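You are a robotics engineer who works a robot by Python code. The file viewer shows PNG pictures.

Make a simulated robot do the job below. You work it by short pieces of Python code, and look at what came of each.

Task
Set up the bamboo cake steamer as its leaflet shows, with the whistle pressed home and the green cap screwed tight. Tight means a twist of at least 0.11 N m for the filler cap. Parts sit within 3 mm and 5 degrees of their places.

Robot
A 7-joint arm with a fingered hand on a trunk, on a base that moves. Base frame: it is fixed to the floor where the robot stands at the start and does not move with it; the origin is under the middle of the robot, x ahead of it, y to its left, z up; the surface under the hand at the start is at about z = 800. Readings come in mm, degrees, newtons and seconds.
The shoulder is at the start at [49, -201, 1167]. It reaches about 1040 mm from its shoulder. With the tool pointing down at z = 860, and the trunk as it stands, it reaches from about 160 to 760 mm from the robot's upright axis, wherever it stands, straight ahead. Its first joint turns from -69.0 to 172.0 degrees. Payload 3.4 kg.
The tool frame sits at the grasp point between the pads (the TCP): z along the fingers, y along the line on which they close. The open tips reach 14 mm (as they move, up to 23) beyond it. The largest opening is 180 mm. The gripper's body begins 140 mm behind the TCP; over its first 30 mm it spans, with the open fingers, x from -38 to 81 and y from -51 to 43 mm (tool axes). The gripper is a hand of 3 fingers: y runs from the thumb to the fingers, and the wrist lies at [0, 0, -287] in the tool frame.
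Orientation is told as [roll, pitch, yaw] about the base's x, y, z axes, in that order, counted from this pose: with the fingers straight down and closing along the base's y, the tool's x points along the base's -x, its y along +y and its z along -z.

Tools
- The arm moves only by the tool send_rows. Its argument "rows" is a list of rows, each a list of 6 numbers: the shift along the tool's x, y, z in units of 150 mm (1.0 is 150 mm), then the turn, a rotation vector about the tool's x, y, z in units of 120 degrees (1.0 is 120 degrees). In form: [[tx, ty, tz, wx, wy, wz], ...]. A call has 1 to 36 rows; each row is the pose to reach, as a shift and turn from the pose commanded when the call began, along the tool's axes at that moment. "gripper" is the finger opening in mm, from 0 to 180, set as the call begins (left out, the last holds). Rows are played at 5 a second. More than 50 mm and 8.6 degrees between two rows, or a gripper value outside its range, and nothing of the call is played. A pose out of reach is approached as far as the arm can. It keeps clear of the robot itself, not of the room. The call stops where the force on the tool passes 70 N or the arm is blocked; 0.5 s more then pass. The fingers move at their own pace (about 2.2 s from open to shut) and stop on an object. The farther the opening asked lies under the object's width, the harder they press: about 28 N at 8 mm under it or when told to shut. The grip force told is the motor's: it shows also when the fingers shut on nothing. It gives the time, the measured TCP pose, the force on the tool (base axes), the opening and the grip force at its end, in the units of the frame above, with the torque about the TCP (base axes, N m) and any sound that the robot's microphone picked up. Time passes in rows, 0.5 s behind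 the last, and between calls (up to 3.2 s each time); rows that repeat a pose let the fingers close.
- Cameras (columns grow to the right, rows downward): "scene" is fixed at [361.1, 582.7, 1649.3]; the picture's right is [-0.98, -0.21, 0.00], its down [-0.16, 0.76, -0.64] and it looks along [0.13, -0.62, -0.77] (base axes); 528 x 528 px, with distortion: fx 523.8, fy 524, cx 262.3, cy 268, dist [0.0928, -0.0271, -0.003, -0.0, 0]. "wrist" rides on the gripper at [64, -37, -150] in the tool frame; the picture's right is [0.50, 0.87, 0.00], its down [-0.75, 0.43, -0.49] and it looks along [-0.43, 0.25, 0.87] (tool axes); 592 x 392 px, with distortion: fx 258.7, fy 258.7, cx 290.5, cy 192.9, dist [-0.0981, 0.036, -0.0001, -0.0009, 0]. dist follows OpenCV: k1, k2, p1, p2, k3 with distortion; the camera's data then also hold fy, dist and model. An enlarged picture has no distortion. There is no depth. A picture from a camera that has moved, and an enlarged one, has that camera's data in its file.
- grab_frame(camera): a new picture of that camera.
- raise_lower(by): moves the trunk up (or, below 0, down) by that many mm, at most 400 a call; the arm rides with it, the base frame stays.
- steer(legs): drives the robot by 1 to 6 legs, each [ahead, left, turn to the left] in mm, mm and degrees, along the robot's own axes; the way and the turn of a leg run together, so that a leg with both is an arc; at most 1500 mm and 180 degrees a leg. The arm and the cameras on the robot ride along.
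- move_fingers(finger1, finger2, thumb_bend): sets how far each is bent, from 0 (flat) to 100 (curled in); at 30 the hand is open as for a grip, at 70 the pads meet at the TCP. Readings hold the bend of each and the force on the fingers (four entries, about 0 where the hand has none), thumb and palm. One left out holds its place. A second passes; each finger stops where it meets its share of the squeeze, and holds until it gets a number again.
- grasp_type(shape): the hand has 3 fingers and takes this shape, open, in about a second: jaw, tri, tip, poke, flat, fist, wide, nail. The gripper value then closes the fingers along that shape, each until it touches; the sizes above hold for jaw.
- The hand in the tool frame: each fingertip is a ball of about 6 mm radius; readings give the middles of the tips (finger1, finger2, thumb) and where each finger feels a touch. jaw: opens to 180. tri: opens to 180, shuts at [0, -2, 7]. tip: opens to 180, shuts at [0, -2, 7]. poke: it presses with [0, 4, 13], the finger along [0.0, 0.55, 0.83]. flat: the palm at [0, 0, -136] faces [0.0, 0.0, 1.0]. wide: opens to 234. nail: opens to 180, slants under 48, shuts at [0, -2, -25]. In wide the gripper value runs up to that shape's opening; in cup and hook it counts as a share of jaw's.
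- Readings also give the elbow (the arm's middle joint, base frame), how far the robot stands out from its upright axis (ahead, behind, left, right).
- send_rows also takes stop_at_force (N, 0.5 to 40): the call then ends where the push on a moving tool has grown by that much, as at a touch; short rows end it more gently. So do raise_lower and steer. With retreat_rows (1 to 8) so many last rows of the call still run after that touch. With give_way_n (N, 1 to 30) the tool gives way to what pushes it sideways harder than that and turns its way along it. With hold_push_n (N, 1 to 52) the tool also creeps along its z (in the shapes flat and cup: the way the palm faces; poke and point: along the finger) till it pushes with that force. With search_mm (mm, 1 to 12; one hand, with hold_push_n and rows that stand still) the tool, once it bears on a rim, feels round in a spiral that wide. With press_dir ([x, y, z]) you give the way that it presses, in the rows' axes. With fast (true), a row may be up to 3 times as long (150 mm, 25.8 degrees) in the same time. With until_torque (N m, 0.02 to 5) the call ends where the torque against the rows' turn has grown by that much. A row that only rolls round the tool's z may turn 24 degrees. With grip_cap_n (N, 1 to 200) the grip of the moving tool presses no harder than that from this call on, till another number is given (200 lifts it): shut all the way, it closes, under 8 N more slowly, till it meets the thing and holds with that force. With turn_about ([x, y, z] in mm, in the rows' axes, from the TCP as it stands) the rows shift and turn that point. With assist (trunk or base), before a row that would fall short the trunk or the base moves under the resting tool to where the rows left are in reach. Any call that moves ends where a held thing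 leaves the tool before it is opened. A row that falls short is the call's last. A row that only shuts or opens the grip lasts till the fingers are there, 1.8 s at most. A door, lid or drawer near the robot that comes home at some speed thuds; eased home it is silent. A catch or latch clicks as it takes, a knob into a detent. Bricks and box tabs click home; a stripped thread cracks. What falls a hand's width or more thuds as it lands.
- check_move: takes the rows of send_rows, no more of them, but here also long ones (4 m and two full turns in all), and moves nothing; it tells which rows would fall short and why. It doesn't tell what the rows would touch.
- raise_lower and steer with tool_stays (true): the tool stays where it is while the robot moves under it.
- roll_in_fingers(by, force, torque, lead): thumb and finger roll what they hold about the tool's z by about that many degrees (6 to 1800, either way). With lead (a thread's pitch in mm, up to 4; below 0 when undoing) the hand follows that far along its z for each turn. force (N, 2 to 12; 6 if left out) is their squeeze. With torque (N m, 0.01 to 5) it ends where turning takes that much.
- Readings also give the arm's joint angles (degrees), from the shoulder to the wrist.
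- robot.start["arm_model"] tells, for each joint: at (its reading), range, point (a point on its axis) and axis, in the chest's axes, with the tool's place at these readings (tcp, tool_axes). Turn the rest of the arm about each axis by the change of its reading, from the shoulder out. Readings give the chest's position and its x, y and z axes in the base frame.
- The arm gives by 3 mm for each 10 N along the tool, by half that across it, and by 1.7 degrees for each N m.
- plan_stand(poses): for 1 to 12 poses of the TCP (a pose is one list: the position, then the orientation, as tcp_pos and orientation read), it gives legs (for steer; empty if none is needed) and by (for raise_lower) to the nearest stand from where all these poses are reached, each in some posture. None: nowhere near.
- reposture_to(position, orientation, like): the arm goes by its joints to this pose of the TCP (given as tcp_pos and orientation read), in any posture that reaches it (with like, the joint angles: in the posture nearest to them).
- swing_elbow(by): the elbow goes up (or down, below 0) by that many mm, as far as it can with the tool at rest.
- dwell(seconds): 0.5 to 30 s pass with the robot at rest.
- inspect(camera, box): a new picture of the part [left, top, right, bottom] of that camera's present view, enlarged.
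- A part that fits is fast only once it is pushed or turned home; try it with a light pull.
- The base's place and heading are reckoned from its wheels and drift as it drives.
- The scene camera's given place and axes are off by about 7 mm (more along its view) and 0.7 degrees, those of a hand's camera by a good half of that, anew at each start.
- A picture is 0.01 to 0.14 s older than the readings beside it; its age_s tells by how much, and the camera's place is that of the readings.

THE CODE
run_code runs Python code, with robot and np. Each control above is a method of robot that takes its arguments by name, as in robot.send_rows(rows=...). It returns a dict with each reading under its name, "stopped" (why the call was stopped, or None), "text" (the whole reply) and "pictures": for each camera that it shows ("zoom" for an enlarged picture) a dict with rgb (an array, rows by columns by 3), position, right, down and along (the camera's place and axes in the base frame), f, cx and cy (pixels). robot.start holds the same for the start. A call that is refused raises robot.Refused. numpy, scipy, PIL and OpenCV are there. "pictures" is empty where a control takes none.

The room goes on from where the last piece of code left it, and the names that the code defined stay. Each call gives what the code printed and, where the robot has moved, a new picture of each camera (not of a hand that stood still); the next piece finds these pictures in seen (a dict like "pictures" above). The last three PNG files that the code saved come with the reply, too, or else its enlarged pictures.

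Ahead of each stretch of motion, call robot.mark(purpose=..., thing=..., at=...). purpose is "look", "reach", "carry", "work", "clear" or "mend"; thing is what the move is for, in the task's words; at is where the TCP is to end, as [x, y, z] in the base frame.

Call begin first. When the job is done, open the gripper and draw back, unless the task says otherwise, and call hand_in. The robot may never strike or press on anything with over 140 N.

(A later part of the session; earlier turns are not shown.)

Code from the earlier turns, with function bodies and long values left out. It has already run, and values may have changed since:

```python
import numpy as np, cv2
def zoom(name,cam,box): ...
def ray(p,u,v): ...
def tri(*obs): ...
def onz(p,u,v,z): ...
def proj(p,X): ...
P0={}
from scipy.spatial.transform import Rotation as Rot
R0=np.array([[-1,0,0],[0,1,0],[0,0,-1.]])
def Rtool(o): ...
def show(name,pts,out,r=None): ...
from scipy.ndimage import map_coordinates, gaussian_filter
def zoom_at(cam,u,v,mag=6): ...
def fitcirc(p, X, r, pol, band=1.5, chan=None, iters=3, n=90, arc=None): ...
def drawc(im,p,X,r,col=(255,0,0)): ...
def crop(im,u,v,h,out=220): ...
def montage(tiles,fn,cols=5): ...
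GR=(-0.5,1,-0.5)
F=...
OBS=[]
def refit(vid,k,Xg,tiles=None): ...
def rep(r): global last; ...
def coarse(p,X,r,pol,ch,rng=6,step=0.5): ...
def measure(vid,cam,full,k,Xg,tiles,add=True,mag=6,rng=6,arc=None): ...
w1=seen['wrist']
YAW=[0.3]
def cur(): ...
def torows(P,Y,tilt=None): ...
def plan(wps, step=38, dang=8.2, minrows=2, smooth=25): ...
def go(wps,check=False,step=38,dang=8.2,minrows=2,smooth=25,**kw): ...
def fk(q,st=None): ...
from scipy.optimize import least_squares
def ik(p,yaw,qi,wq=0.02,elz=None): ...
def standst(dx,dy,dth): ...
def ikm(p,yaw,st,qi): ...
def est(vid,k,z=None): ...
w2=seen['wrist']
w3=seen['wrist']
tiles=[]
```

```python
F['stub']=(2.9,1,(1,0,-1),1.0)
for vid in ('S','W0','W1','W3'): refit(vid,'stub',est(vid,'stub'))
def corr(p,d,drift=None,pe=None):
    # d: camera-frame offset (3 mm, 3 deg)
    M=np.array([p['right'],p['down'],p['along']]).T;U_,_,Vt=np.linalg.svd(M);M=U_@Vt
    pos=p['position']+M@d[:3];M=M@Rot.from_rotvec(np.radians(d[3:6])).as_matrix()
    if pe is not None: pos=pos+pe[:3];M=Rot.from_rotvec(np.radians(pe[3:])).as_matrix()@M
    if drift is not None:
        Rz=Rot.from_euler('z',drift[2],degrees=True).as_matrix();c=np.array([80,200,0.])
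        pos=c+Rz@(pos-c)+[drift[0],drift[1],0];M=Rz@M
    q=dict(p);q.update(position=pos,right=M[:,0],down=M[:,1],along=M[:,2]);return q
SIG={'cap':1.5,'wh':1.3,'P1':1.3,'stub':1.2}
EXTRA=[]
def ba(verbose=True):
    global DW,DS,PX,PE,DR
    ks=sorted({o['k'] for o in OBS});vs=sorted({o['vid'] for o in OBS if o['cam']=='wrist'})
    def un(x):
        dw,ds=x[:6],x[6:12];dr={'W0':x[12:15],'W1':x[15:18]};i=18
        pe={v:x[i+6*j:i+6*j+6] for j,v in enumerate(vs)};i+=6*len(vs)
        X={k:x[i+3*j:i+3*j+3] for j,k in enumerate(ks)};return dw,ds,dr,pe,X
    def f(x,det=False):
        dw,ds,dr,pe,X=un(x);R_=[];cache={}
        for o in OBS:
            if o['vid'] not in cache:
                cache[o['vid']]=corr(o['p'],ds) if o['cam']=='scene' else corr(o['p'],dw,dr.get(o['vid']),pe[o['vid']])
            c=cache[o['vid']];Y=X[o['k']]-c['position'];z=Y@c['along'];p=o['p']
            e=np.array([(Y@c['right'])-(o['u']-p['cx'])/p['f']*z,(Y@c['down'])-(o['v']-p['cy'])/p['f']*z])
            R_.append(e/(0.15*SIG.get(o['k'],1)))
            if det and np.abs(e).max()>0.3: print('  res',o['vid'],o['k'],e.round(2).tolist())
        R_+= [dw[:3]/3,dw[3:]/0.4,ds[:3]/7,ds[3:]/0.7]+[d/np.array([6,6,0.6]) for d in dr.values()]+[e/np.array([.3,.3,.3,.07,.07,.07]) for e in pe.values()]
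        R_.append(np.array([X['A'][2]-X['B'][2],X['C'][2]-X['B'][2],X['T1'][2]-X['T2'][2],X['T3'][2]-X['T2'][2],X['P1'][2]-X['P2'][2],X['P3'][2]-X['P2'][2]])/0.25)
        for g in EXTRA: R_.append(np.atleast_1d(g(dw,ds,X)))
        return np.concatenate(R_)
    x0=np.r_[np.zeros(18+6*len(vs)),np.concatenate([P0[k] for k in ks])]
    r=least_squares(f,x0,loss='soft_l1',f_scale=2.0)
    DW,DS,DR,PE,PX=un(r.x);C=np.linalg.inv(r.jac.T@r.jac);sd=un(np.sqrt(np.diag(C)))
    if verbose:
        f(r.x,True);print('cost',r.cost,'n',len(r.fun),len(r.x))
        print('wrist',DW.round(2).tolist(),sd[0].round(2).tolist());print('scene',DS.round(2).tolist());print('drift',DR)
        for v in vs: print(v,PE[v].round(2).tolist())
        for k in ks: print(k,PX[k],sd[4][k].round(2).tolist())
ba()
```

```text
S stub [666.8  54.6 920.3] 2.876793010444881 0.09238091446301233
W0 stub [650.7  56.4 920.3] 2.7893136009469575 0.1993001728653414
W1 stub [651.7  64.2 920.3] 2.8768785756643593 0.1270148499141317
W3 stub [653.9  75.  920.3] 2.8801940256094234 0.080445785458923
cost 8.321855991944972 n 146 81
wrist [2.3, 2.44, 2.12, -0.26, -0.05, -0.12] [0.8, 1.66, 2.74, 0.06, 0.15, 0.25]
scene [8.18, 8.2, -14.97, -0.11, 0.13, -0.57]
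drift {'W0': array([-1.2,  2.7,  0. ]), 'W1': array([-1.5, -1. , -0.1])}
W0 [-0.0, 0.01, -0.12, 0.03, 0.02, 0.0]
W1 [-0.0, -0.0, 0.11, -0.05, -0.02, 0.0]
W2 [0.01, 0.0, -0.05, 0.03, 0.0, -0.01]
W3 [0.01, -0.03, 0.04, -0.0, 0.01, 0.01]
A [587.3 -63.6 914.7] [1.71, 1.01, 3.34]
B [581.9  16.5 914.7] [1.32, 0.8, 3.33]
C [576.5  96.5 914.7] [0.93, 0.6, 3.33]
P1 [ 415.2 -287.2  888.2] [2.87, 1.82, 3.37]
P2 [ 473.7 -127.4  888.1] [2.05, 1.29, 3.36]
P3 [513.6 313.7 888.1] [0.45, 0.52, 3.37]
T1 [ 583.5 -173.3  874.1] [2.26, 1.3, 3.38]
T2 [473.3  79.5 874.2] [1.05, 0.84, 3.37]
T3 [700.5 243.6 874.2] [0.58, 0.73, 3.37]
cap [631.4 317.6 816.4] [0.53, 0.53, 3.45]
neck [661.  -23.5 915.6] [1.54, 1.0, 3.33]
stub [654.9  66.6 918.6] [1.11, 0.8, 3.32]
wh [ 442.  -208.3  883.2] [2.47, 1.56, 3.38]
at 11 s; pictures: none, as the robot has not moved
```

```python
def tipsW(r=None):
    r=r or last;return [np.array(r['tcp_pos'])+Rtool(r['orientation'])@np.array(t) for t in r['fingertips']]
def tipview(full,fn,cam='wrist',mag=6):
    tiles=[];ps=[]
    for X in tipsW():
        c=corr(full,DW if cam=='wrist' else DS);u,v=proj(c,X);p=zoom_at(cam,u,v,mag);ps.append(p);c=corr(p,DW if cam=='wrist' else DS)
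        u,v=proj(c,X);d=np.linalg.norm(X-c['position']);im=p['rgb'].copy()
        n=(X-c['position'])/d;a=np.cross(n,[0,0,1.]);a/=np.linalg.norm(a);b=np.cross(n,a)
        for t in np.linspace(0,2*np.pi,24,endpoint=False):
            uu,vv=proj(c,X+6*(a*np.cos(t)+b*np.sin(t)));cv2.circle(im,(int(uu*16),int(vv*16)),14,(255,0,0),-1,cv2.LINE_AA,4)
        tiles.append(crop(im,u,v,20*p['f']/((X-c['position'])@c['along']),420))
    montage(tiles,fn,3);return ps
TP3=tipview(w3,'tipsw.png');TS3=tipview(seen['scene'],'tipss.png','scene')
```

```text
at 11 s; pictures: tipsw.png, tipss.png
```

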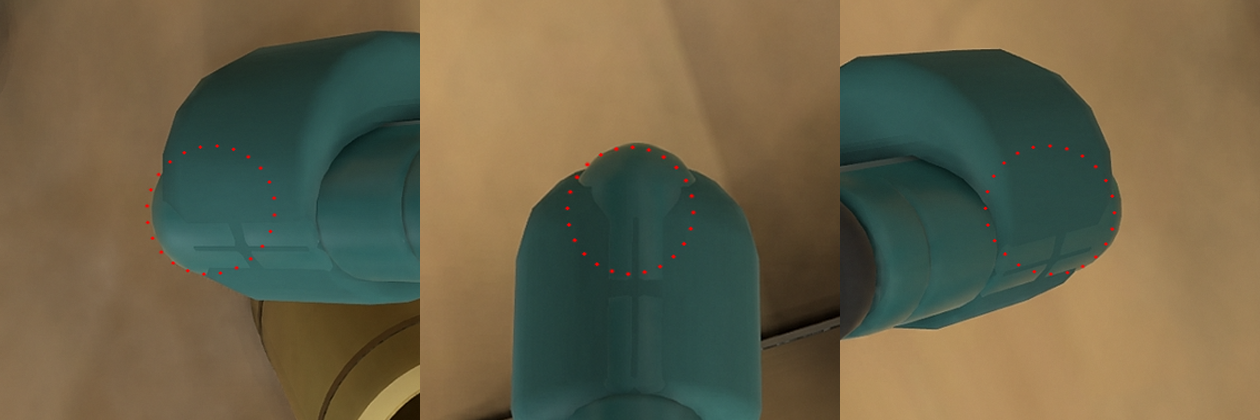

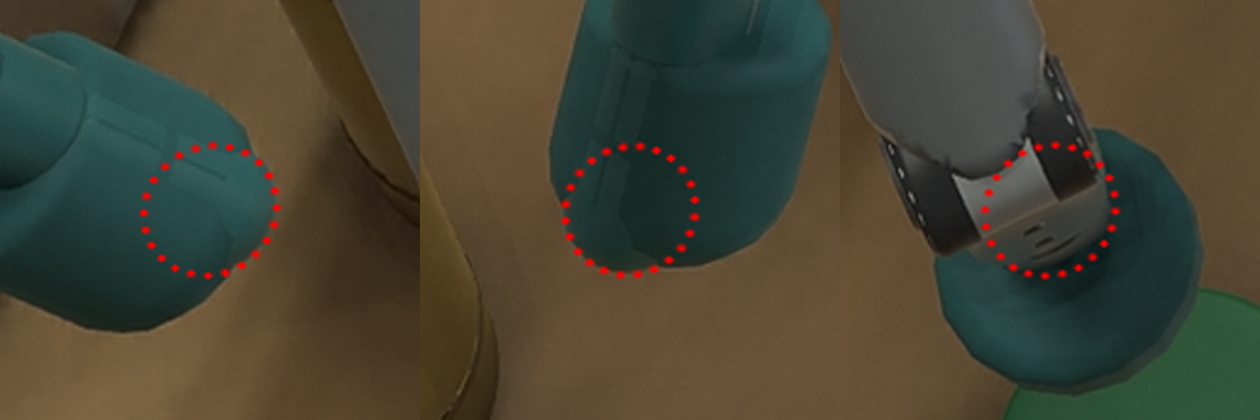

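```python
c=PX['cap']
robot.mark(purpose='reach',thing='green cap',at=[c[0],c[1],818.5])
r=go([(c[0],c[1],880,222),(c[0],c[1],818.5,222)],gripper=52,step=30)
```

```text
stopped None; clock 12.7; tcp_pos [634.7, 318.5, 817.9]; orientation [0.1, 0.0, -138.0]; contact_force [-0.8, -0.3, -0.2]; moment [0.01, -0.01, 0.01]; finger_gap 51.2; gripper_force 0.1; finger forces [0.0, 0.0, 0.1, 0.1, 0.0, 0.1]; fingertips [[27.6, 15.2, 7.5], [-27.8, 15.8, 6.4], [-0.4, -33.5, 7.1]]; joint angles [-55.0, 134.2, 41.0, 103.5, -75.1, 60.2, -69.8]; elbow [511.6, 30.2, 1281.0]; robot x, y, heading [80.3, 380.4, 17.1]; 
  >> ["joints allow a turn about the tool's z of: [250.0, -100.0]"]
at 13 s; pictures: scene, wrist
```

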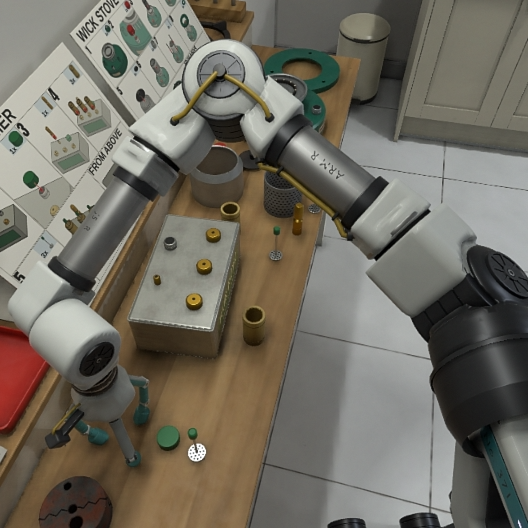

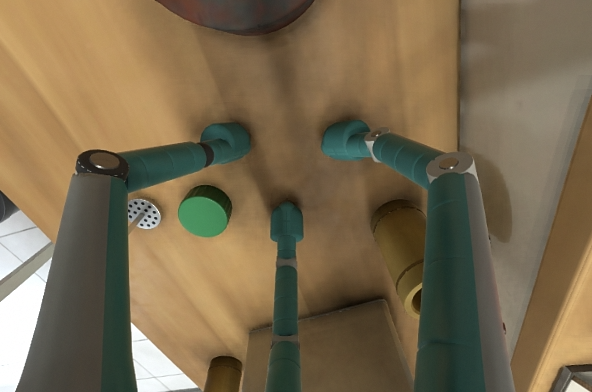

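```python
w4=seen['wrist'];s4=seen['scene']
def cam(full): return corr(full,DW if full['rgb'].shape[1]==592 else DS)
def locate(full,k,Xg,tiles,rng=5,name='',mag=6,spec=None,arc=None,pr=True):
    cn='wrist' if full['rgb'].shape[1]==592 else 'scene';D=DW if cn=='wrist' else DS
    u,v=proj(corr(full,D),Xg);p0_=zoom_at(cn,u,v,mag);p=corr(p0_,D);r,pol,ch,band=spec or F[k]
    if rng: Xg=coarse(p,Xg,r,pol,ch,rng)
    X,rr,sg=fitcirc(p,Xg,r,pol,min(band,1.2),ch,arc=arc);u,v=proj(p,X);d=(X-p['position'])@p['along']
    im=p['rgb'].copy();drawc(im,p,X,rr);t=crop(im,u,v,max(rr*1.5,12)*p['f']/d,300)
    cv2.putText(t,f'{cn} {k}',(3,15),0,0.5,(255,255,255),1);tiles.append(t)
    if pr: print(cn,k,X.round(2).tolist(),'r %.2f sg %.2f'%(rr,sg))
    return X,rr,dict(cam=cn,k=k,p=p0_,u=u,v=v,ar=rr/d)
tiles=[]
Xs,_,o1=locate(s4,'cap',onz(cam(s4),167,436,816.4),tiles)
Xw,_,o2=locate(w4,'cap',onz(cam(w4),203,216,816.4),tiles,mag=4)
print(tri((corr(o1['p'],DS),o1['u'],o1['v']),(corr(o2['p'],DW),o2['u'],o2['v'])))
locate(s4,'P3',PX['P3'],tiles);locate(s4,'T3',PX['T3'],tiles)
montage(tiles,'m.png',4)
print(last['text'])
```

```text
scene cap [565.22, 302.62, 816.4] r 17.94 sg 0.09
wrist cap [564.19, 303.87, 816.4] r 18.08 sg 0.08
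(array([564.8, 303.7, 817.4]), [np.float64(0.6716587119366272), np.float64(0.6716587119365972)])
scene P3 [513.6, 313.74, 888.1] r 4.45 sg 0.07
scene T3 [703.96, 241.04, 874.17] r 15.15 sg 0.60
clock: 12.7
tcp_pos: [634.7, 318.5, 817.9]
orientation: [0.1, 0.0, -138.0]
contact_force: [-0.8, -0.3, -0.2]
moment: [0.01, -0.01, 0.01]
finger_gap: 51.2
gripper_force: 0.1
shape: jaw
bend: [58.0, 59.0, 58.0]
finger forces: [0.0, 0.0, 0.1, 0.1, 0.0, 0.1]
fingertips: [[27.6, 15.2, 7.5], [-27.8, 15.8, 6.4], [-0.4, -33.5, 7.1]]
joint angles: [-55.0, 134.2, 41.0, 103.5, -75.1, 60.2, -69.8]
elbow: [511.6, 30.2, 1281.0]
joints allow a turn about the tool's z of: [250.0, -100.0]
trunk travel left (down, up): [-275.0, 267.0]
robot x, y, heading: [80.3, 380.4, 17.1]
stands out: [615.0, 283.0, 266.0, 555.0]
chest position: [116.1, 386.3, 1162.7]
chest axes: [[0.9503, 0.2934, -0.1044], [-0.2945, 0.9556, 0.0046], [0.1011, 0.0264, 0.9945]]
at 13 s; pictures: m.png
```

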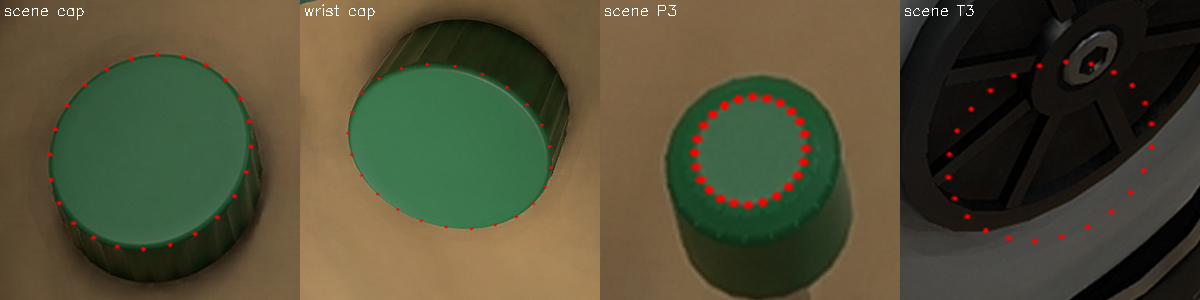

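```python
st=robot.start;w=st['pictures']['wrist']
R_s=Rtool(st['orientation']);Mc=np.array([w['right'],w['down'],w['along']]).T
CAM_R=R_s.T@Mc;CAM_P=R_s.T@(w['position']-np.array(st['tcp_pos']));print(CAM_R.round(4).tolist(),CAM_P)
CAM_P=np.array([64,-37,-150.]);print(R_s.T@(w['position']-np.array(st['tcp_pos'])))
def tcp_from(p):
    M=np.array([p['right'],p['down'],p['along']]).T;R=M@CAM_R.T
    return p['position']-R@CAM_P, Rot.from_matrix(R@R0.T).as_euler('xyz',degrees=True)
for p in (w,w1,w2,w3,w4): print([a.round(2).tolist() for a in tcp_from(p)])
r=robot.grab_frame(camera='wrist');print(r['text'],[a.round(2).tolist() for a in tcp_from(r['pictures']['wrist'])])
print(robot.check_move(rows=[[0,0,0,0,0,0]])['text']);print(np.array(tipsW()))
```

```text
[[0.4984, -0.7543, -0.4273], [0.867, 0.4343, 0.2443], [0.0013, -0.4923, 0.8705]] [  64.7  -38.  -150.7]
[  64.7  -38.  -150.7]
[[372.18, -251.53, 1131.74], [0.1, 0.1, 0.1]]
[[455.65, -12.93, 1131.46], [0.25, 0.17, 0.47]]
[[508.19, 252.84, 1131.91], [0.1, 0.13, 17.21]]
[[633.0, 313.35, 949.16], [0.05, -0.29, -137.93]]
[[634.0, 319.57, 818.54], [0.21, 0.16, -137.81]]
taken [[634.0, 319.57, 818.54], [0.21, 0.16, -137.81]]
every row is in reach
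fingertips at the last pose, as now bent (base frame): [[664.0, 324.0, 811.0], [622.0, 287.0, 811.0], [610.0, 342.0, 811.0]]
[[665.4 325.7 810.4]
 [624.6 288.1 811.5]
 [612.  343.1 810.7]]
at 13 s; pictures: scene, wrist
```

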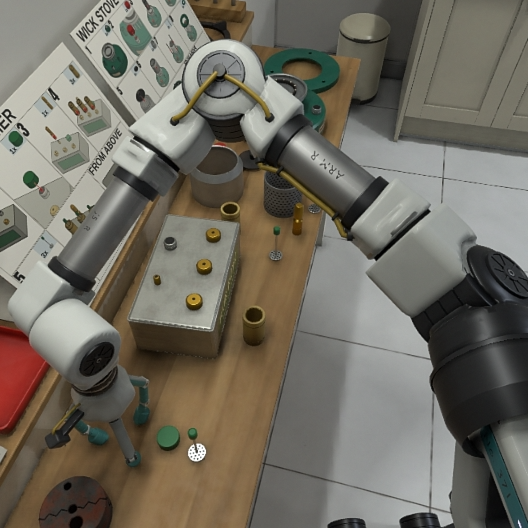

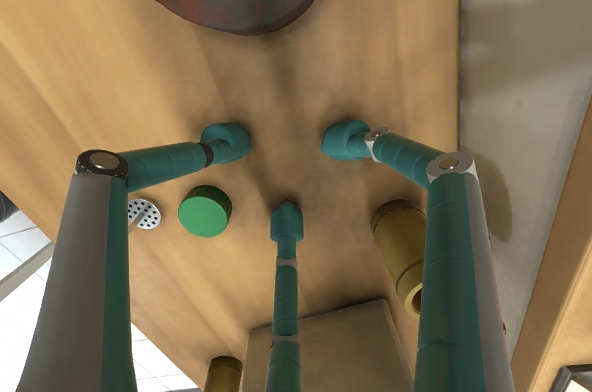

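```python
import re,json
rs_=np.random.RandomState(0)
def get_cmd():
    # commanded pose, from where check_move says the tips would be
    T=np.array(last['fingertips']);A=[];B=[]
    for i in range(10):
        sh=np.array([[900,0,0],[-900,0,0],[0,900,0],[0,-900,0],[0,0,-900],[0,0,900],[0,0,0],[0,0,0],[0,0,0],[0,0,0]][i])+rs_.uniform(-3,3,3)
        ang=[0,120,-120][i%3]
        t=robot.check_move(rows=[[*map(float,sh/150),0,0,ang/120]])['text']
        W=np.array(json.loads(re.search(r'base frame\): (\[\[.*\]\])',t).group(1)))
        A+=list(sh+Rot.from_euler('z',ang,degrees=True).apply(T));B+=list(W)
    A=np.array(A);B=np.array(B);Rr,_=Rot.align_vectors(B-B.mean(0),A-A.mean(0));R=Rr.as_matrix();p=B.mean(0)-R@A.mean(0)
    return p,R,np.abs(A@R.T+p-B).max()
import time
t0=time.time();p,R,e=get_cmd();print(p.round(2).tolist(),Rot.from_matrix(R@R0.T).as_euler('xyz',degrees=True).round(2).tolist(),e,time.time()-t0)
```

```text
[632.37, 317.33, 817.81] [0.01, 0.34, -137.87] 1.1931655145469904 6.54183554649353
at 13 s; pictures: scene, wrist
```

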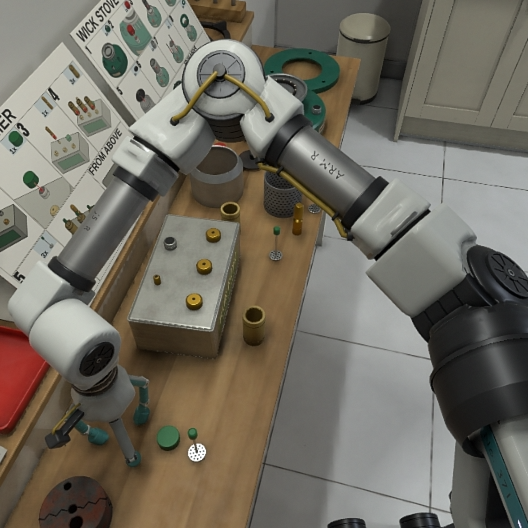

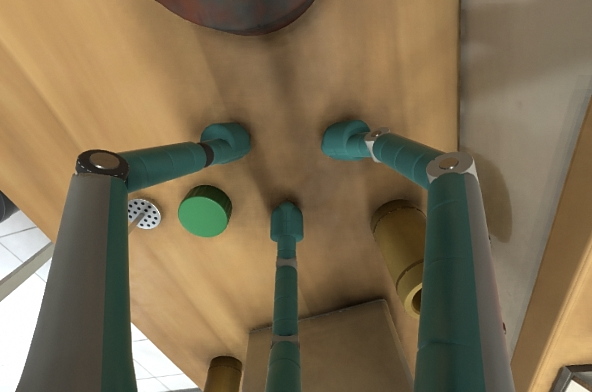

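```python
CMD=[p,R]
def yaw_of(R):
    y=Rot.from_matrix(R@R0.T).as_euler('xyz',degrees=True)[2];return y+360*round((YAW[0]-y)/360)
def cur(): return CMD[0].copy(),CMD[1].copy(),yaw_of(CMD[1])
TILT=[0,0]  # wanted commanded roll, pitch
def torows(P,Y,keep=False):
    p0,Rc,y0=cur();rows=[];n=len(P)
    e0=Rot.from_matrix(Rc@R0.T);Tl0=e0*Rot.from_euler('z',-y0,degrees=True);v0=Tl0.as_rotvec();v1=v0 if keep else np.radians([TILT[0],TILT[1],0])
    for i,(p,y) in enumerate(zip(P,Y)):
        a=min(1,(i+1)/max(1,min(n,6)));Rd=(Rot.from_rotvec(v0+(v1-v0)*a)*Rot.from_euler('z',y,degrees=True)).as_matrix()@R0
        ang=-(y-y0);rv=Rot.from_matrix(Rc.T@Rd).as_rotvec();a=np.linalg.norm(rv)
        if a>1e-6:
            ax=rv/a;rv=min([ax*(a+2*np.pi*k) for k in (-2,-1,0,1)],key=lambda v:abs(v[2]-np.radians(ang)))
        if abs(ang)>330: rv=np.array([0,0,np.radians(ang)])
        rows.append([float(x) for x in np.r_[Rc.T@(np.array(p)-p0)/150,np.degrees(rv)/120]])
    return rows
from scipy.ndimage import gaussian_filter1d
def plan(wps,dang=8.2,smooth=14,acc=9.0):
    # wps: (x,y,z,yaw,mm per row on the way there); rounded corners, limited change of speed
    p0,Rc,y0=cur();W=np.array([[*p0,y0,wps[0][4]]]+[list(w_) for w_ in wps],float);D=[W[0]]
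    for a,b in zip(W[:-1],W[1:]):
        n=max(2,int(max(np.linalg.norm(b[:3]-a[:3]),abs(b[3]-a[3])*0.5)*2))
        seg=a+(b-a)*np.linspace(0,1,n+1)[1:,None];seg[:,4]=b[4];D+=list(seg)
    D=np.array(D);V=D[:,4].copy();D=D[:,:4]
    if len(W)>2 and smooth:
        m=min(len(D)-1,8*smooth);E=np.vstack([2*D[0]-D[m:0:-1],D,2*D[-1]-D[-2:-m-2:-1]])
        D=gaussian_filter1d(E,smooth*2,axis=0,mode='nearest')[m:m+len(D)];D[0]=W[0,:4];D[-1]=W[-1,:4]
    d=np.diff(D,axis=0);dl=np.linalg.norm(d[:,:3],axis=1);ds=np.maximum(dl,abs(d[:,3])*1.5)+1e-9
    v=np.minimum(V[1:]*ds/(dl+1e-9),dang*ds/(abs(d[:,3])+1e-9));v[0]=min(v[0],6);v[-1]=min(v[-1],2.5)
    for i in range(1,len(v)): v[i]=min(v[i],np.sqrt(v[i-1]**2+2*acc*ds[i]))
    for i in range(len(v)-2,-1,-1): v[i]=min(v[i],np.sqrt(v[i+1]**2+2*acc*ds[i]))
    c=np.r_[0,np.cumsum(ds/v)];n=max(1,int(np.ceil(c[-1])));sg=np.linspace(0,c[-1],n+1)[1:]
    return np.array([np.interp(sg,c,D[:,j]) for j in range(4)]).T
def send(rows,yaw_end=None,**kw):
    r=robot.send_rows(rows=rows,**kw);rep(r)
    if yaw_end is not None: YAW[0]=yaw_end
    if r['stopped'] is None and not any(k in kw for k in ('hold_push_n','give_way_n','search_mm','until_torque','stop_at_force')) and 'short' not in r['text']:
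        l=np.array(rows[-1]);CMD[0]=CMD[0]+CMD[1]@(l[:3]*150);CMD[1]=CMD[1]@Rot.from_rotvec(np.radians(l[3:]*120)).as_matrix()
    else:
        CMD[0],CMD[1],_=get_cmd()
    print('cmd',CMD[0].round(1).tolist(),Rot.from_matrix(CMD[1]@R0.T).as_euler('xyz',degrees=True).round(2).tolist(),'rows',len(rows))
    if 'wrist' in r['pictures']: print('cam-derived',[a.round(2).tolist() for a in tcp_from(r['pictures']['wrist'])])
    return r
def go(wps,check=False,dang=8.2,smooth=14,acc=9.0,keep=False,hold=0,**kw):
    Q=plan(wps,dang,smooth,acc);Q=np.vstack([Q]+[Q[-1:]]*hold);rows=torows(Q[:,:3],Q[:,3],keep)
    t=robot.check_move(rows=rows[:36])['text']
    if check or len(rows)>36 or 'every row' not in t:
        print(len(rows),'rows',t);print(Q);return Q
    return send(rows,Q[-1,3],**kw)
capX=np.array([564.8,303.2,816.8])
robot.mark(purpose='mend',thing='green cap',at=[capX[0],capX[1],848])
r=go([(632,317,856,220,14),(capX[0],capX[1],856,200,20),(capX[0],capX[1],846,200,8)],smooth=7,gripper=62)
```

```text
stopped None; clock 15.1; tcp_pos [564.4, 303.4, 846.7]; orientation [-0.2, 0.0, -160.0]; contact_force [-0.5, -0.2, 0.1]; moment [-0.01, -0.01, -0.03]; finger_gap 61.1; gripper_force 0.1; finger forces [0.1, 0.1, 0.1, 0.0, 0.1, 0.0]; fingertips [[32.2, 17.6, 6.5], [-31.7, 18.3, 7.2], [0.4, -37.4, 7.1]]; joint angles [-46.2, 130.2, 37.1, 117.0, -77.2, 60.7, -40.3]; elbow [483.1, -2.3, 1304.6]; robot x, y, heading [80.3, 380.4, 17.1]; 
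  >> ["joints allow a turn about the tool's z of: [220.0, -130.0]"]
cmd [564.8, 303.2, 846.0] [0.0, 0.0, -160.0] rows 8
at 15 s; pictures: scene, wrist
```

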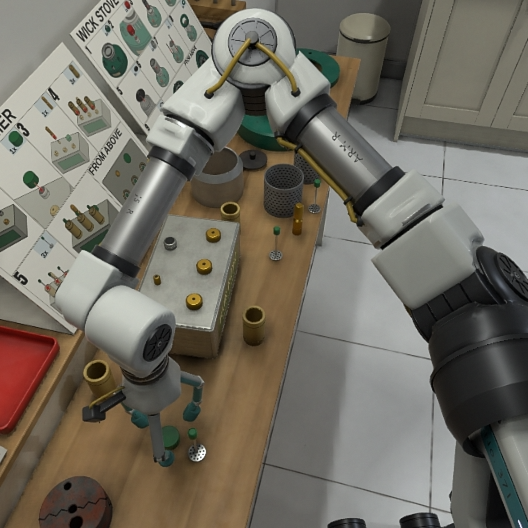

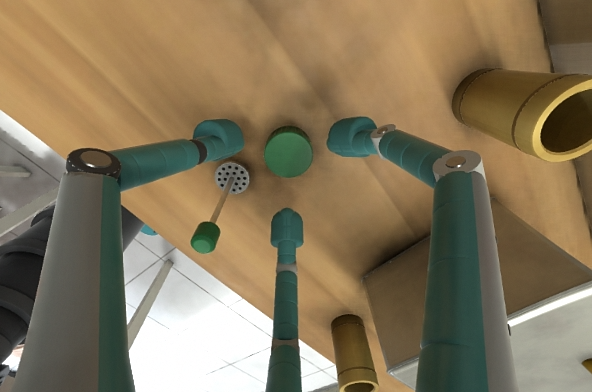

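```python
s_,c_=0.4917,np.sqrt(1-0.4917**2)
CAM_R=np.array([[0.5,np.sqrt(.75),0],[-np.sqrt(.75)*c_,0.5*c_,-s_],[-np.sqrt(.75)*s_,0.5*s_,c_]]).T;CAM_P=np.array([64.09,-37,-150.])
def posed(p,pos,R):
    # the wrist picture p, with the camera placed from a given tool pose
    M=R@CAM_R;q=dict(p);q.update(position=pos+R@CAM_P,right=M[:,0],down=M[:,1],along=M[:,2]);return q
def wloc(k,Xg,tiles,rng=5,mag=6,spec=None,arc=None,pose=None,pr=True):
    # locate a level circle with the wrist camera, as if the tool stood exactly at its commanded pose
    pos,R=pose or CMD;full=corr(posed(seen['wrist'],pos,R),DW);u,v=proj(full,Xg)
    p0_=zoom_at('wrist',u,v,mag);p=corr(posed(p0_,pos,R),DW);r,pol,ch,band=spec or F[k]
    if rng: Xg=coarse(p,Xg,r,pol,ch,rng)
    X,rr,sg=fitcirc(p,Xg,r,pol,min(band,1.2),ch,arc=arc);u,v=proj(p,X);d=(X-p['position'])@p['along']
    im=p['rgb'].copy();drawc(im,p,X,rr);t=crop(im,u,v,max(rr*1.5,12)*p['f']/d,300)
    cv2.putText(t,f'wrist {k}',(3,15),0,0.5,(255,255,255),1);tiles.append(t)
    if pr: print('wloc',k,X.round(2).tolist(),'r %.2f sg %.2f'%(rr,sg),'minus cmd',(X-pos).round(2).tolist())
    return X,rr,dict(cam='wrist',k=k,p=p0_,u=u,v=v,ar=rr/d)
tiles=[];X,rr,o=wloc('cap',capX,tiles,mag=4);montage(tiles,'m.png',1)
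```

```text
wloc cap [565.48, 303.19, 816.8] r 17.98 sg 0.06 minus cmd [0.68, -0.01, -29.2]
at 15 s; pictures: m.png
```

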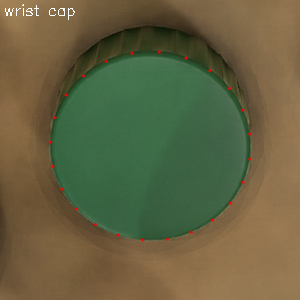

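```python
robot.mark(purpose='reach',thing='green cap',at=[565.3,303.2,818])
r=go([(565.3,303.2,818,200,7)])
r=send([[0]*6]*2,gripper=26)
print(r['text'])
```

```text
stopped None; clock 16.6; tcp_pos [565.0, 303.1, 817.7]; orientation [-0.2, -0.1, -160.0]; contact_force [0.4, 0.0, 0.4]; moment [0.0, 0.02, 0.0]; finger_gap 61.1; gripper_force 0.1; finger forces [0.1, 0.0, 0.1, 0.0, 0.0, 0.0]; fingertips [[32.2, 17.6, 6.5], [-31.7, 18.3, 7.2], [0.4, -37.4, 7.1]]; joint angles [-49.4, 131.4, 35.9, 116.3, -79.6, 57.4, -39.1]; elbow [491.7, 9.1, 1294.1]; robot x, y, heading [80.3, 380.4, 17.1]; 
  >> ["joints allow a turn about the tool's z of: [220.0, -130.0]"]
cmd [565.3, 303.2, 818.0] [0.0, 0.0, -160.0] rows 5
stopped None; clock 17.9; tcp_pos [564.9, 303.0, 817.6]; orientation [-0.2, 0.0, -160.0]; contact_force [0.4, 0.3, -0.2]; moment [0.0, 0.02, 0.01]; finger_gap 34.7; gripper_force 27.7; finger forces [26.7, 24.8, 0.0, 0.0, 26.7, 0.1]; fingertips [[18.2, 11.7, 5.7], [-18.1, 10.5, 6.2], [-0.2, -19.1, 5.2]]; joint angles [-49.4, 131.4, 35.9, 116.3, -79.6, 57.4, -39.1]; elbow [491.7, 9.1, 1294.1]; robot x, y, heading [80.3, 380.4, 17.1]; 
  >> ['mean force: [0.06, -0.05, -0.1]', 'touch: [[15.9, 9.9, 6.1], [-14.9, 9.6, 6.2], [0.3, -15.8, 5.0]]', "joints allow a turn about the tool's z of: [220.0, -130.0]"]
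cmd [565.3, 303.2, 818.0] [0.0, 0.0, -160.0] rows 2
clock: 17.9
tcp_pos: [564.9, 303.0, 817.6]
orientation: [-0.2, 0.0, -160.0]
contact_force: [0.4, 0.3, -0.2]
mean force: [0.06, -0.05, -0.1]
moment: [0.0, 0.02, 0.01]
finger_gap: 34.7
gripper_force: 27.7
shape: jaw
bend: [63.0, 64.0, 63.0]
finger forces: [26.7, 24.8, 0.0, 0.0, 26.7, 0.1]
fingertips: [[18.2, 11.7, 5.7], [-18.1, 10.5, 6.2], [-0.2, -19.1, 5.2]]
touch: [[15.9, 9.9, 6.1], [-14.9, 9.6, 6.2], [0.3, -15.8, 5.0]]
joint angles: [-49.4, 131.4, 35.9, 116.3, -79.6, 57.4, -39.1]
elbow: [491.7, 9.1, 1294.1]
joints allow a turn about the tool's z of: [220.0, -130.0]
trunk travel left (down, up): [-270.0, 272.0]
robot x, y, heading: [80.3, 380.4, 17.1]
stands out: [551.0, 283.0, 266.0, 570.0]
chest position: [115.8, 386.2, 1162.7]
chest axes: [[0.9503, 0.2934, -0.1041], [-0.2945, 0.9556, 0.0046], [0.1009, 0.0263, 0.9946]]
at 18 s; pictures: scene, wrist
```

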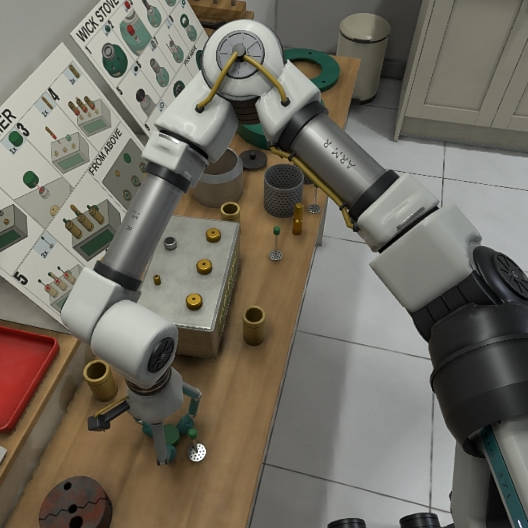

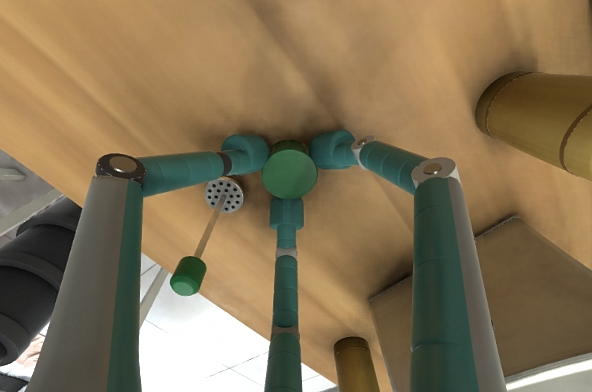

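```python
tiles=[];X,rr,o=wloc('cap',[565.3,303.2,817.2],tiles,mag=4,arc=(200,400));capoff=CMD[1].T@(X-CMD[0]);print(capoff)
p=zoom_at('wrist',290,165,4);tiles.append(cv2.resize(p['rgb'][:,100:493],(300,300)));montage(tiles,'m.png',2)
n=PX['neck']
for yaw in (250,258):
    print(ik(np.array([n[0],n[1],920.]),yaw,np.array([-20,125,20,90,-60,65,-160.]),elz=1330))
Q=go([(567,302,905,200,20),(600,230,985,215,35),(n[0],n[1]+30,985,254,35),(n[0],n[1],958,256,14)],check=True)
```

```text
wloc cap [565.28, 301.18, 817.2] r 18.18 sg 0.10 minus cmd [-0.02, -2.02, -0.8]
[-0.7  1.9  0.8]
(array([   0.2,  118.2,  -19.1,   91. ,  -59.8,   67.2, -151.6]), np.float64(0.0068624945029831024), array([ 336.5, -110.6, 1330. ]))
(array([   0.2,  118.2,  -19.1,   91. ,  -59.8,   67.2, -159.6]), np.float64(0.006823399667712163), array([ 336.6, -110.6, 1330. ]))
20 rows every row is in reach
fingertips at the last pose, as now bent (base frame): [[677.0, -9.0, 952.0], [667.0, -44.0, 952.0], [643.0, -19.0, 953.0]]
[[565.5 303.1 827.4 200. ]
 [565.8 302.8 844.6 200. ]
 [566.2 302.6 863.6 200. ]
 [566.7 302.1 882.6 200. ]
 [568.2 299.2 901.3 200.6]
 [573.3 288.3 919.8 202.9]
 [582.1 269.1 941.5 206.9]
 [591.8 247.7 965.2 211.3]
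 [601.8 222.1 983.1 216.3]
 [610.9 190.2 985.  221.9]
 [619.6 158.1 985.  227.5]
 [628.4 126.  985.  233.2]
 [637.1  93.8 985.  238.8]
 [645.9  61.7 985.  244.4]
 [653.5  33.7 984.9 249.2]
 [658.5  13.6 983.1 252.5]
 [660.3   0.8 977.7 254.1]
 [660.9  -9.9 969.9 255.1]
 [661.  -19.3 961.7 255.7]
 [661.  -23.5 958.  256. ]]
at 18 s; pictures: scene, wrist, m.png
```

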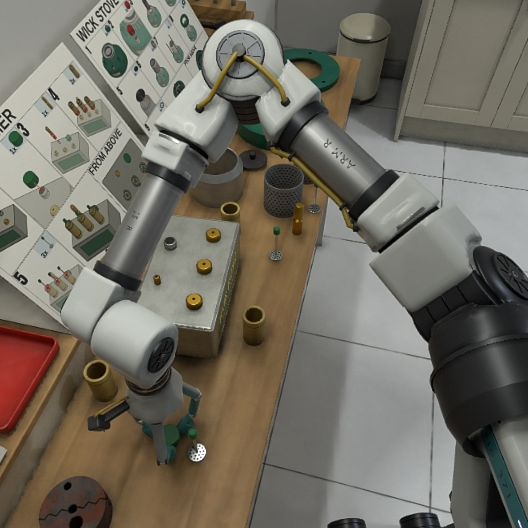

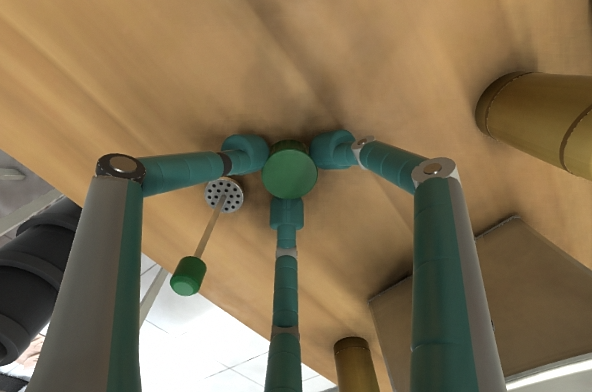

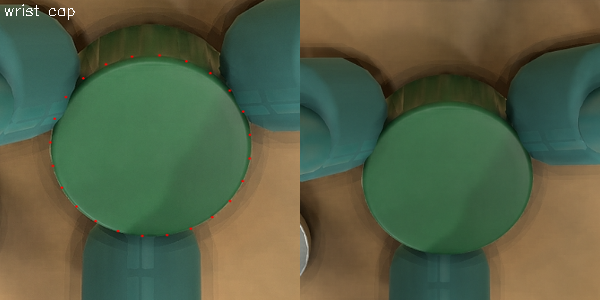

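```python
robot.mark(purpose='carry',thing='green cap',at=[n[0],n[1],958])
r=go([(567,302,905,200,20),(600,230,985,215,35),(n[0],n[1]+30,985,258,35),(n[0],n[1],958,260,14)])
```

```text
stopped None; clock 22.5; tcp_pos [660.5, -25.1, 958.6]; orientation [-0.1, -0.3, -100.0]; contact_force [0.6, 0.2, -0.1]; moment [-0.02, 0.02, 0.0]; finger_gap 33.2; gripper_force 26.6; finger forces [27.8, 25.6, 0.0, 0.1, 23.5, 0.0]; fingertips [[19.0, 12.0, 6.7], [-16.8, 12.2, 6.0], [0.2, -18.1, 5.0]]; joint angles [-16.5, 91.6, 34.6, 89.5, -89.3, 102.2, -152.7]; elbow [335.6, -155.1, 1174.0]; robot x, y, heading [80.3, 380.4, 17.1]; 
  >> ['touch: [[15.9, 11.0, 6.2], [-15.3, 10.3, 6.2], [-0.4, -15.1, 4.3]]', "joints allow a turn about the tool's z of: [320.0, -10.0]"]
cmd [661.0, -23.5, 958.0] [0.0, 0.0, -100.0] rows 20
at 23 s; pictures: scene, wrist
```

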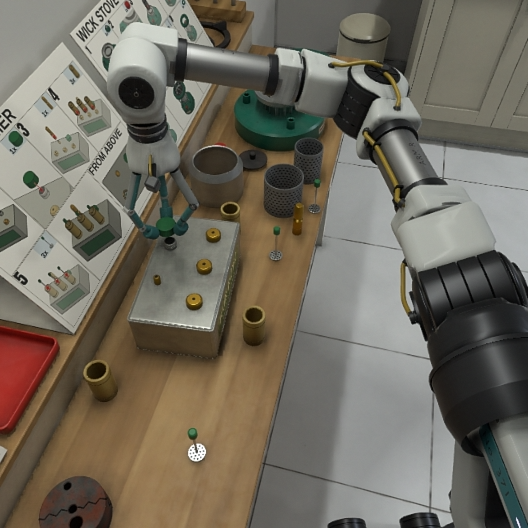

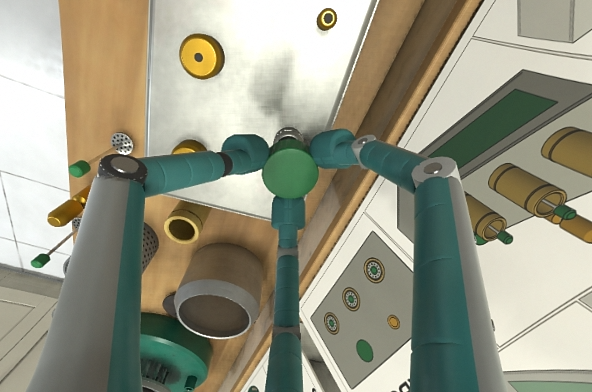

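```python
def addw(vid,k,Xg,tiles,**kw):
    full=seen['wrist'];kk=kw.pop('as_',k)
    X,rr,o=locate(full,k,Xg,tiles,**kw);o['vid']=vid;o['k']=kk
    OBS[:]=[a for a in OBS if not(a['vid']==vid and a['k']==kk)];OBS.append(o);P0.setdefault(kk,X);return X,rr
def adds(k,Xg,tiles,**kw):
    kk=kw.pop('as_',k);X,rr,o=locate(seen['scene'],k,Xg,tiles,**kw);o['vid']='S';o['k']=kk
    OBS[:]=[a for a in OBS if not(a['vid']=='S' and a['k']==kk)];OBS.append(o);P0.setdefault(kk,X);return X,rr
tiles=[]
for k in ('B','stub','T1','wh'): addw('W5',k,PX[k],tiles)
addw('W5','cap',[661,-24,957.5],tiles,mag=4,as_='capH',spec=(17.8,-1,GR,1.2))
adds('cap',[661,-24,957.5],tiles,as_='capH',spec=(17.8,-1,GR,1.2))
p=zoom_at('wrist',290,150,5);tiles.append(cv2.resize(p['rgb'][:,100:493],(300,300)))
p=zoom_at('scene',168,235,8);tiles.append(cv2.resize(p['rgb'],(300,300)))
montage(tiles,'m.png',4)
```

```text
wrist B [580.7, 17.23, 914.66] r 2.98 sg 0.03
wrist stub [653.75, 67.48, 918.63] r 2.92 sg 0.03
wrist T1 [582.22, -173.03, 874.15] r 15.36 sg 0.06
wrist wh [440.1, -208.8, 883.21] r 6.79 sg 0.18
wrist cap [662.41, -24.83, 957.5] r 18.10 sg 0.14
scene cap [663.87, -26.31, 957.5] r 17.88 sg 0.24
at 23 s; pictures: m.png
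```

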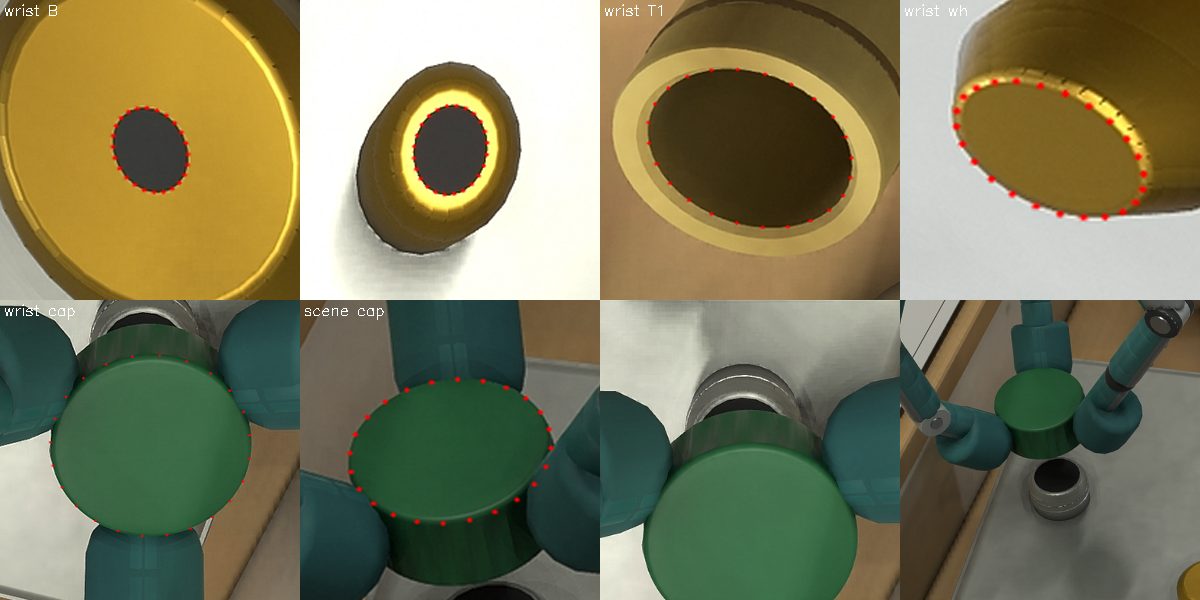

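```python
import inspect as _i
PESIG=np.array([.6,.6,.6,.1,.1,.1])
def ba(verbose=True):
    global DW,DS,PX,PE,DR
    ks=sorted({o['k'] for o in OBS});vs=sorted({o['vid'] for o in OBS if o['cam']=='wrist'})
    def un(x):
        dw,ds=x[:6],x[6:12];dr={'W0':x[12:15],'W1':x[15:18]};i=18
        pe={v:x[i+6*j:i+6*j+6] for j,v in enumerate(vs)};i+=6*len(vs)
        X={k:x[i+3*j:i+3*j+3] for j,k in enumerate(ks)};return dw,ds,dr,pe,X
    def f(x,det=False):
        dw,ds,dr,pe,X=un(x);R_=[];cache={}
        for o in OBS:
            if o['vid'] not in cache:
                cache[o['vid']]=corr(o['p'],ds) if o['cam']=='scene' else corr(o['p'],dw,dr.get(o['vid']),pe[o['vid']])
            c=cache[o['vid']];Y=X[o['k']]-c['position'];z=Y@c['along'];p=o['p']
            e=np.array([(Y@c['right'])-(o['u']-p['cx'])/p['f']*z,(Y@c['down'])-(o['v']-p['cy'])/p['f']*z])
            R_.append(e/(0.15*SIG.get(o['k'],1)*o.get('s',1)))
            if det and np.abs(e).max()>0.3: print('  res',o['vid'],o['k'],e.round(2).tolist())
        R_+= [dw[:3]/3,dw[3:]/0.4,ds[:3]/10,ds[3:]/0.7]+[d/np.array([6,6,0.6]) for d in dr.values()]+[e/PESIG for e in pe.values()]
        R_.append(np.array([X['A'][2]-X['B'][2],X['C'][2]-X['B'][2],X['T1'][2]-X['T2'][2],X['T3'][2]-X['T2'][2],X['P1'][2]-X['P2'][2],X['P3'][2]-X['P2'][2]])/0.25)
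        for g in EXTRA: R_.append(np.atleast_1d(g(dw,ds,X)))
        return np.concatenate(R_)
    x0=np.r_[np.zeros(18+6*len(vs)),np.concatenate([P0[k] for k in ks])]
    r=least_squares(f,x0,loss='soft_l1',f_scale=2.0)
    DW,DS,DR,PE,PX=un(r.x);C=np.linalg.inv(r.jac.T@r.jac);sd=un(np.sqrt(np.diag(C)))
    if verbose:
        f(r.x,True);print('cost',r.cost,'n',len(r.fun),len(r.x))
        print('wrist',DW.round(2).tolist(),sd[0].round(2).tolist());print('scene',DS.round(2).tolist())
        for v in vs: print(v,PE[v].round(2).tolist())
        for k in ks: print(k,PX[k].round(2).tolist(),sd[4][k].round(2).tolist())
# fingertip balls in the wrist picture (view W3) tie the camera to the tool
def ballfit(p,X0,Rr=6.2):
    c=corr(posed(p,np.zeros(3),np.eye(3)),DW);u,v=proj(c,X0);im=p['rgb'].astype(float);g=gaussian_filter(im[...,0]-im[...,2],1.0)
    d=np.linalg.norm(X0-c['position']);n=(X0-c['position'])/d;a=np.cross(n,[0,0,1.]);a/=np.linalg.norm(a);b=np.cross(n,a);E=[]
    for t in np.linspace(0,2*np.pi,180,endpoint=False):
        e=a*np.cos(t)+b*np.sin(t);rs=np.linspace(4,8.5,91);uv=np.array([proj(c,X0+r*e) for r in rs]);I=map_coordinates(g,[uv[:,1],uv[:,0]],order=1,mode='nearest')
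        if I[0]<-15 and I[-1]>15:
            k=np.gradient(I).argmax();E.append((np.degrees(t),rs[k],*uv[k]))
    return np.array(E)
for p,t in zip(TP3,[[31.5,18.2,7.2],[-31.5,18.2,7.2],[0,-36.4,7.2]]):
    E=ballfit(p,np.array(t));print(' '.join('%d:%.1f'%(e[0],e[1]) for e in E[::3]))
SIG['capH']=2.5
for o in OBS:
    if o['vid']=='W5' and o['k']=='wh': o['s']=3
ba()
```

```text
102:8.3 108:7.6 114:7.2 119:6.8 126:6.6 132:6.5 138:6.4 144:6.4 150:6.4 156:6.3 162:6.3 168:6.2 174:6.2 180:6.2 186:6.0 192:6.1 198:6.0 204:6.0 210:5.9 216:6.0 222:5.9 228:5.9 234:5.9 239:6.0 246:6.5 252:7.1 258:7.5 264:8.2
0:8.3 186:8.1 192:7.2 336:5.5 342:6.2 348:6.9 354:7.6
0:5.1 6:5.1 12:5.2 18:5.3 24:5.4 29:5.5 36:5.7 42:5.8 48:6.1 54:6.2 59:6.7 66:7.5 72:8.2 258:8.4 264:7.6 270:7.0 276:6.5 282:5.8 288:5.2 294:5.0 300:4.9 326:4.8 332:4.8 338:4.8 344:4.9 350:5.0 356:5.0
cost 6.878780535214712 n 164 90
wrist [2.35, 2.99, 2.05, -0.24, -0.09, -0.01] [0.54, 1.67, 2.8, 0.07, 0.09, 0.13]
scene [6.89, 8.47, -14.06, -0.1, 0.22, -0.5]
W0 [-0.02, 0.04, -0.29, 0.03, 0.02, 0.0]
W1 [-0.02, -0.0, 0.13, -0.07, -0.02, -0.0]
W2 [0.0, 0.01, -0.09, 0.03, 0.01, -0.01]
W3 [-0.03, 0.01, 0.3, -0.01, 0.04, 0.02]
W5 [0.1, -0.1, -0.06, 0.02, -0.03, -0.01]
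A [586.58, -62.77, 915.76] [0.75, 0.71, 3.3]
B [581.33, 17.1, 915.71] [0.62, 0.6, 3.3]
C [576.1, 96.97, 915.73] [0.53, 0.53, 3.3]
P1 [414.43, -285.5, 889.41] [1.25, 1.16, 3.32]
P2 [473.03, -126.22, 889.28] [0.9, 0.85, 3.32]
P3 [513.73, 313.81, 889.27] [0.61, 0.61, 3.32]
T1 [582.53, -172.21, 875.34] [0.97, 0.88, 3.32]
T2 [473.07, 80.23, 875.34] [0.59, 0.62, 3.31]
T3 [700.04, 243.45, 875.34] [0.59, 0.62, 3.32]
cap [631.2, 317.45, 817.77] [0.64, 0.64, 3.35]
capH [662.28, -24.23, 960.08] [0.82, 1.17, 3.57]
neck [660.09, -22.87, 916.66] [0.71, 0.68, 3.3]
stub [654.24, 66.98, 919.66] [0.58, 0.58, 3.3]
wh [441.27, -206.93, 884.45] [1.08, 1.0, 3.33]
at 23 s; pictures: none, as the robot has not moved
```

```python
o=[o for o in OBS if o['vid']=='W5' and o['k']=='capH'][0];c=corr(o['p'],DW,None,PE['W5'])
Xc=onz(c,o['u'],o['v'],959.3);d=PX['neck']-Xc;print(Xc,d)
t=CMD[0]+[d[0],d[1],0]
robot.mark(purpose='carry',thing='green cap',at=[t[0],t[1],923])
r=go([(t[0],t[1],946,260,5),(t[0],t[1],935,260,4),(t[0],t[1],916,260,2.5)],smooth=3,stop_at_force=4)
```

```text
[662.4 -24.6 959.3] [ -2.3   1.7 -42.6]
stopped stopped in row 12: the force on the tool changed by as much as was asked; the commanded pose now lies on the row's line, as far along as the tool got; clock 25.5; tcp_pos [658.6, -21.8, 923.1]; orientation [0.0, -0.3, -100.0]; contact_force [0.2, -0.4, 0.5]; moment [0.02, -0.05, -0.01]; finger_gap 32.5; gripper_force 26.1; finger forces [27.2, 24.5, 0.0, 0.1, 20.9, 0.0]; fingertips [[19.0, 12.0, 6.7], [-16.8, 12.2, 6.0], [0.7, -19.4, 5.7]]; joint angles [-17.5, 89.5, 32.5, 91.1, -90.9, 99.0, -152.2]; elbow [331.1, -154.5, 1162.6]; robot x, y, heading [80.3, 380.3, 17.1]; 
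  >> ['touch: [[15.8, 9.7, 5.9], [-14.3, 10.5, 5.8], [0.0, -16.0, 5.9]]', "joints allow a turn about the tool's z of: [320.0, -10.0]", "stopped in row 12: the force on the tool changed by as much as was asked; the commanded pose now lies on the row's line, as far along as the tool got"]
cmd [658.7, -21.8, 924.8] [0.02, -0.02, -99.98] rows 13
at 25 s; pictures: scene, wrist
```

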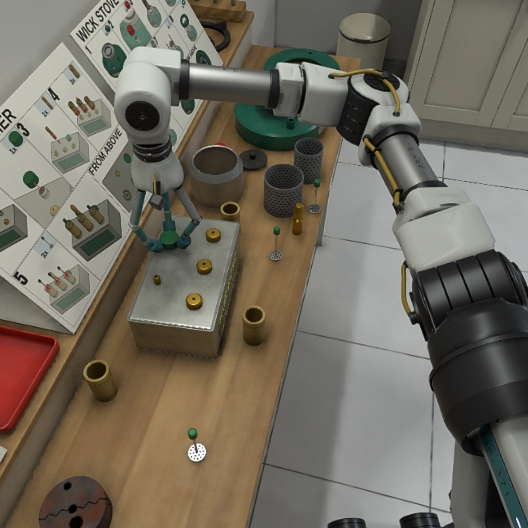

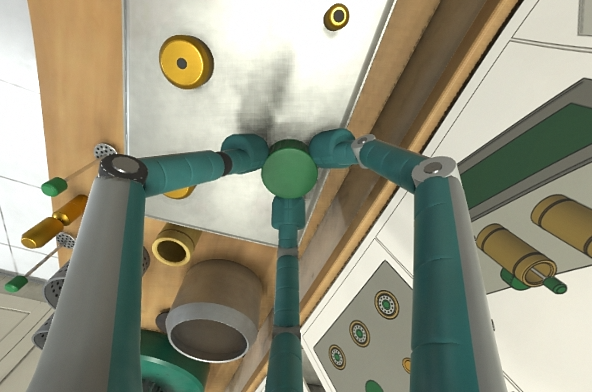

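```python
tiles=[];X,rr,o=wloc('cap',CMD[0]+[1.5,-1,0.8],tiles,mag=4,spec=(17.8,-1,GR,1.2));capoff=CMD[1].T@(X-CMD[0]);print(capoff)
robot.mark(purpose='work',thing='green cap',at=[658.7,-21.8,921])
rows=[[0,0,0,0,0,a/120] for a in np.cumsum([3,6]+[8.3]*34)]
print(robot.check_move(rows=rows)['text'])
r=robot.send_rows(rows=rows,turn_about=[0.2,1.5,0],hold_push_n=4,until_torque=0.13,grip_cap_n=10);rep(r)
```

```text
wloc cap [660.26, -22.14, 925.63] r 18.05 sg 0.06 minus cmd [1.6, -0.35, 0.8]
[-0.1  1.6 -0.8]
every row is in reach
fingertips at the last pose, as now bent (base frame): [[649.0, -2.0, 919.0], [679.0, -21.0, 919.0], [649.0, -38.0, 919.0]]
stopped None; clock 33.3; tcp_pos [660.7, -23.1, 922.1]; orientation [0.3, -0.1, -31.1]; contact_force [1.8, -0.1, 3.5]; moment [0.03, -0.02, 0.02]; finger_gap 34.5; gripper_force 10.4; finger forces [11.2, 9.3, 0.0, 0.0, 7.2, 0.1]; fingertips [[19.0, 12.0, 6.7], [-17.9, 11.6, 6.4], [0.4, -20.3, 5.4]]; joint angles [-8.1, 88.7, 23.5, 90.8, -91.4, 99.1, 138.5]; elbow [329.6, -154.8, 1155.8]; robot x, y, heading [80.3, 380.4, 17.1]; 
  >> ['touch: [[16.3, 9.9, 6.0], [-14.9, 10.6, 6.2], [1.6, -15.7, 5.8]]', "joints allow a turn about the tool's z of: [30.0, -310.0]"]
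at 33 s; pictures: scene, wrist, 160_zoom.png
```

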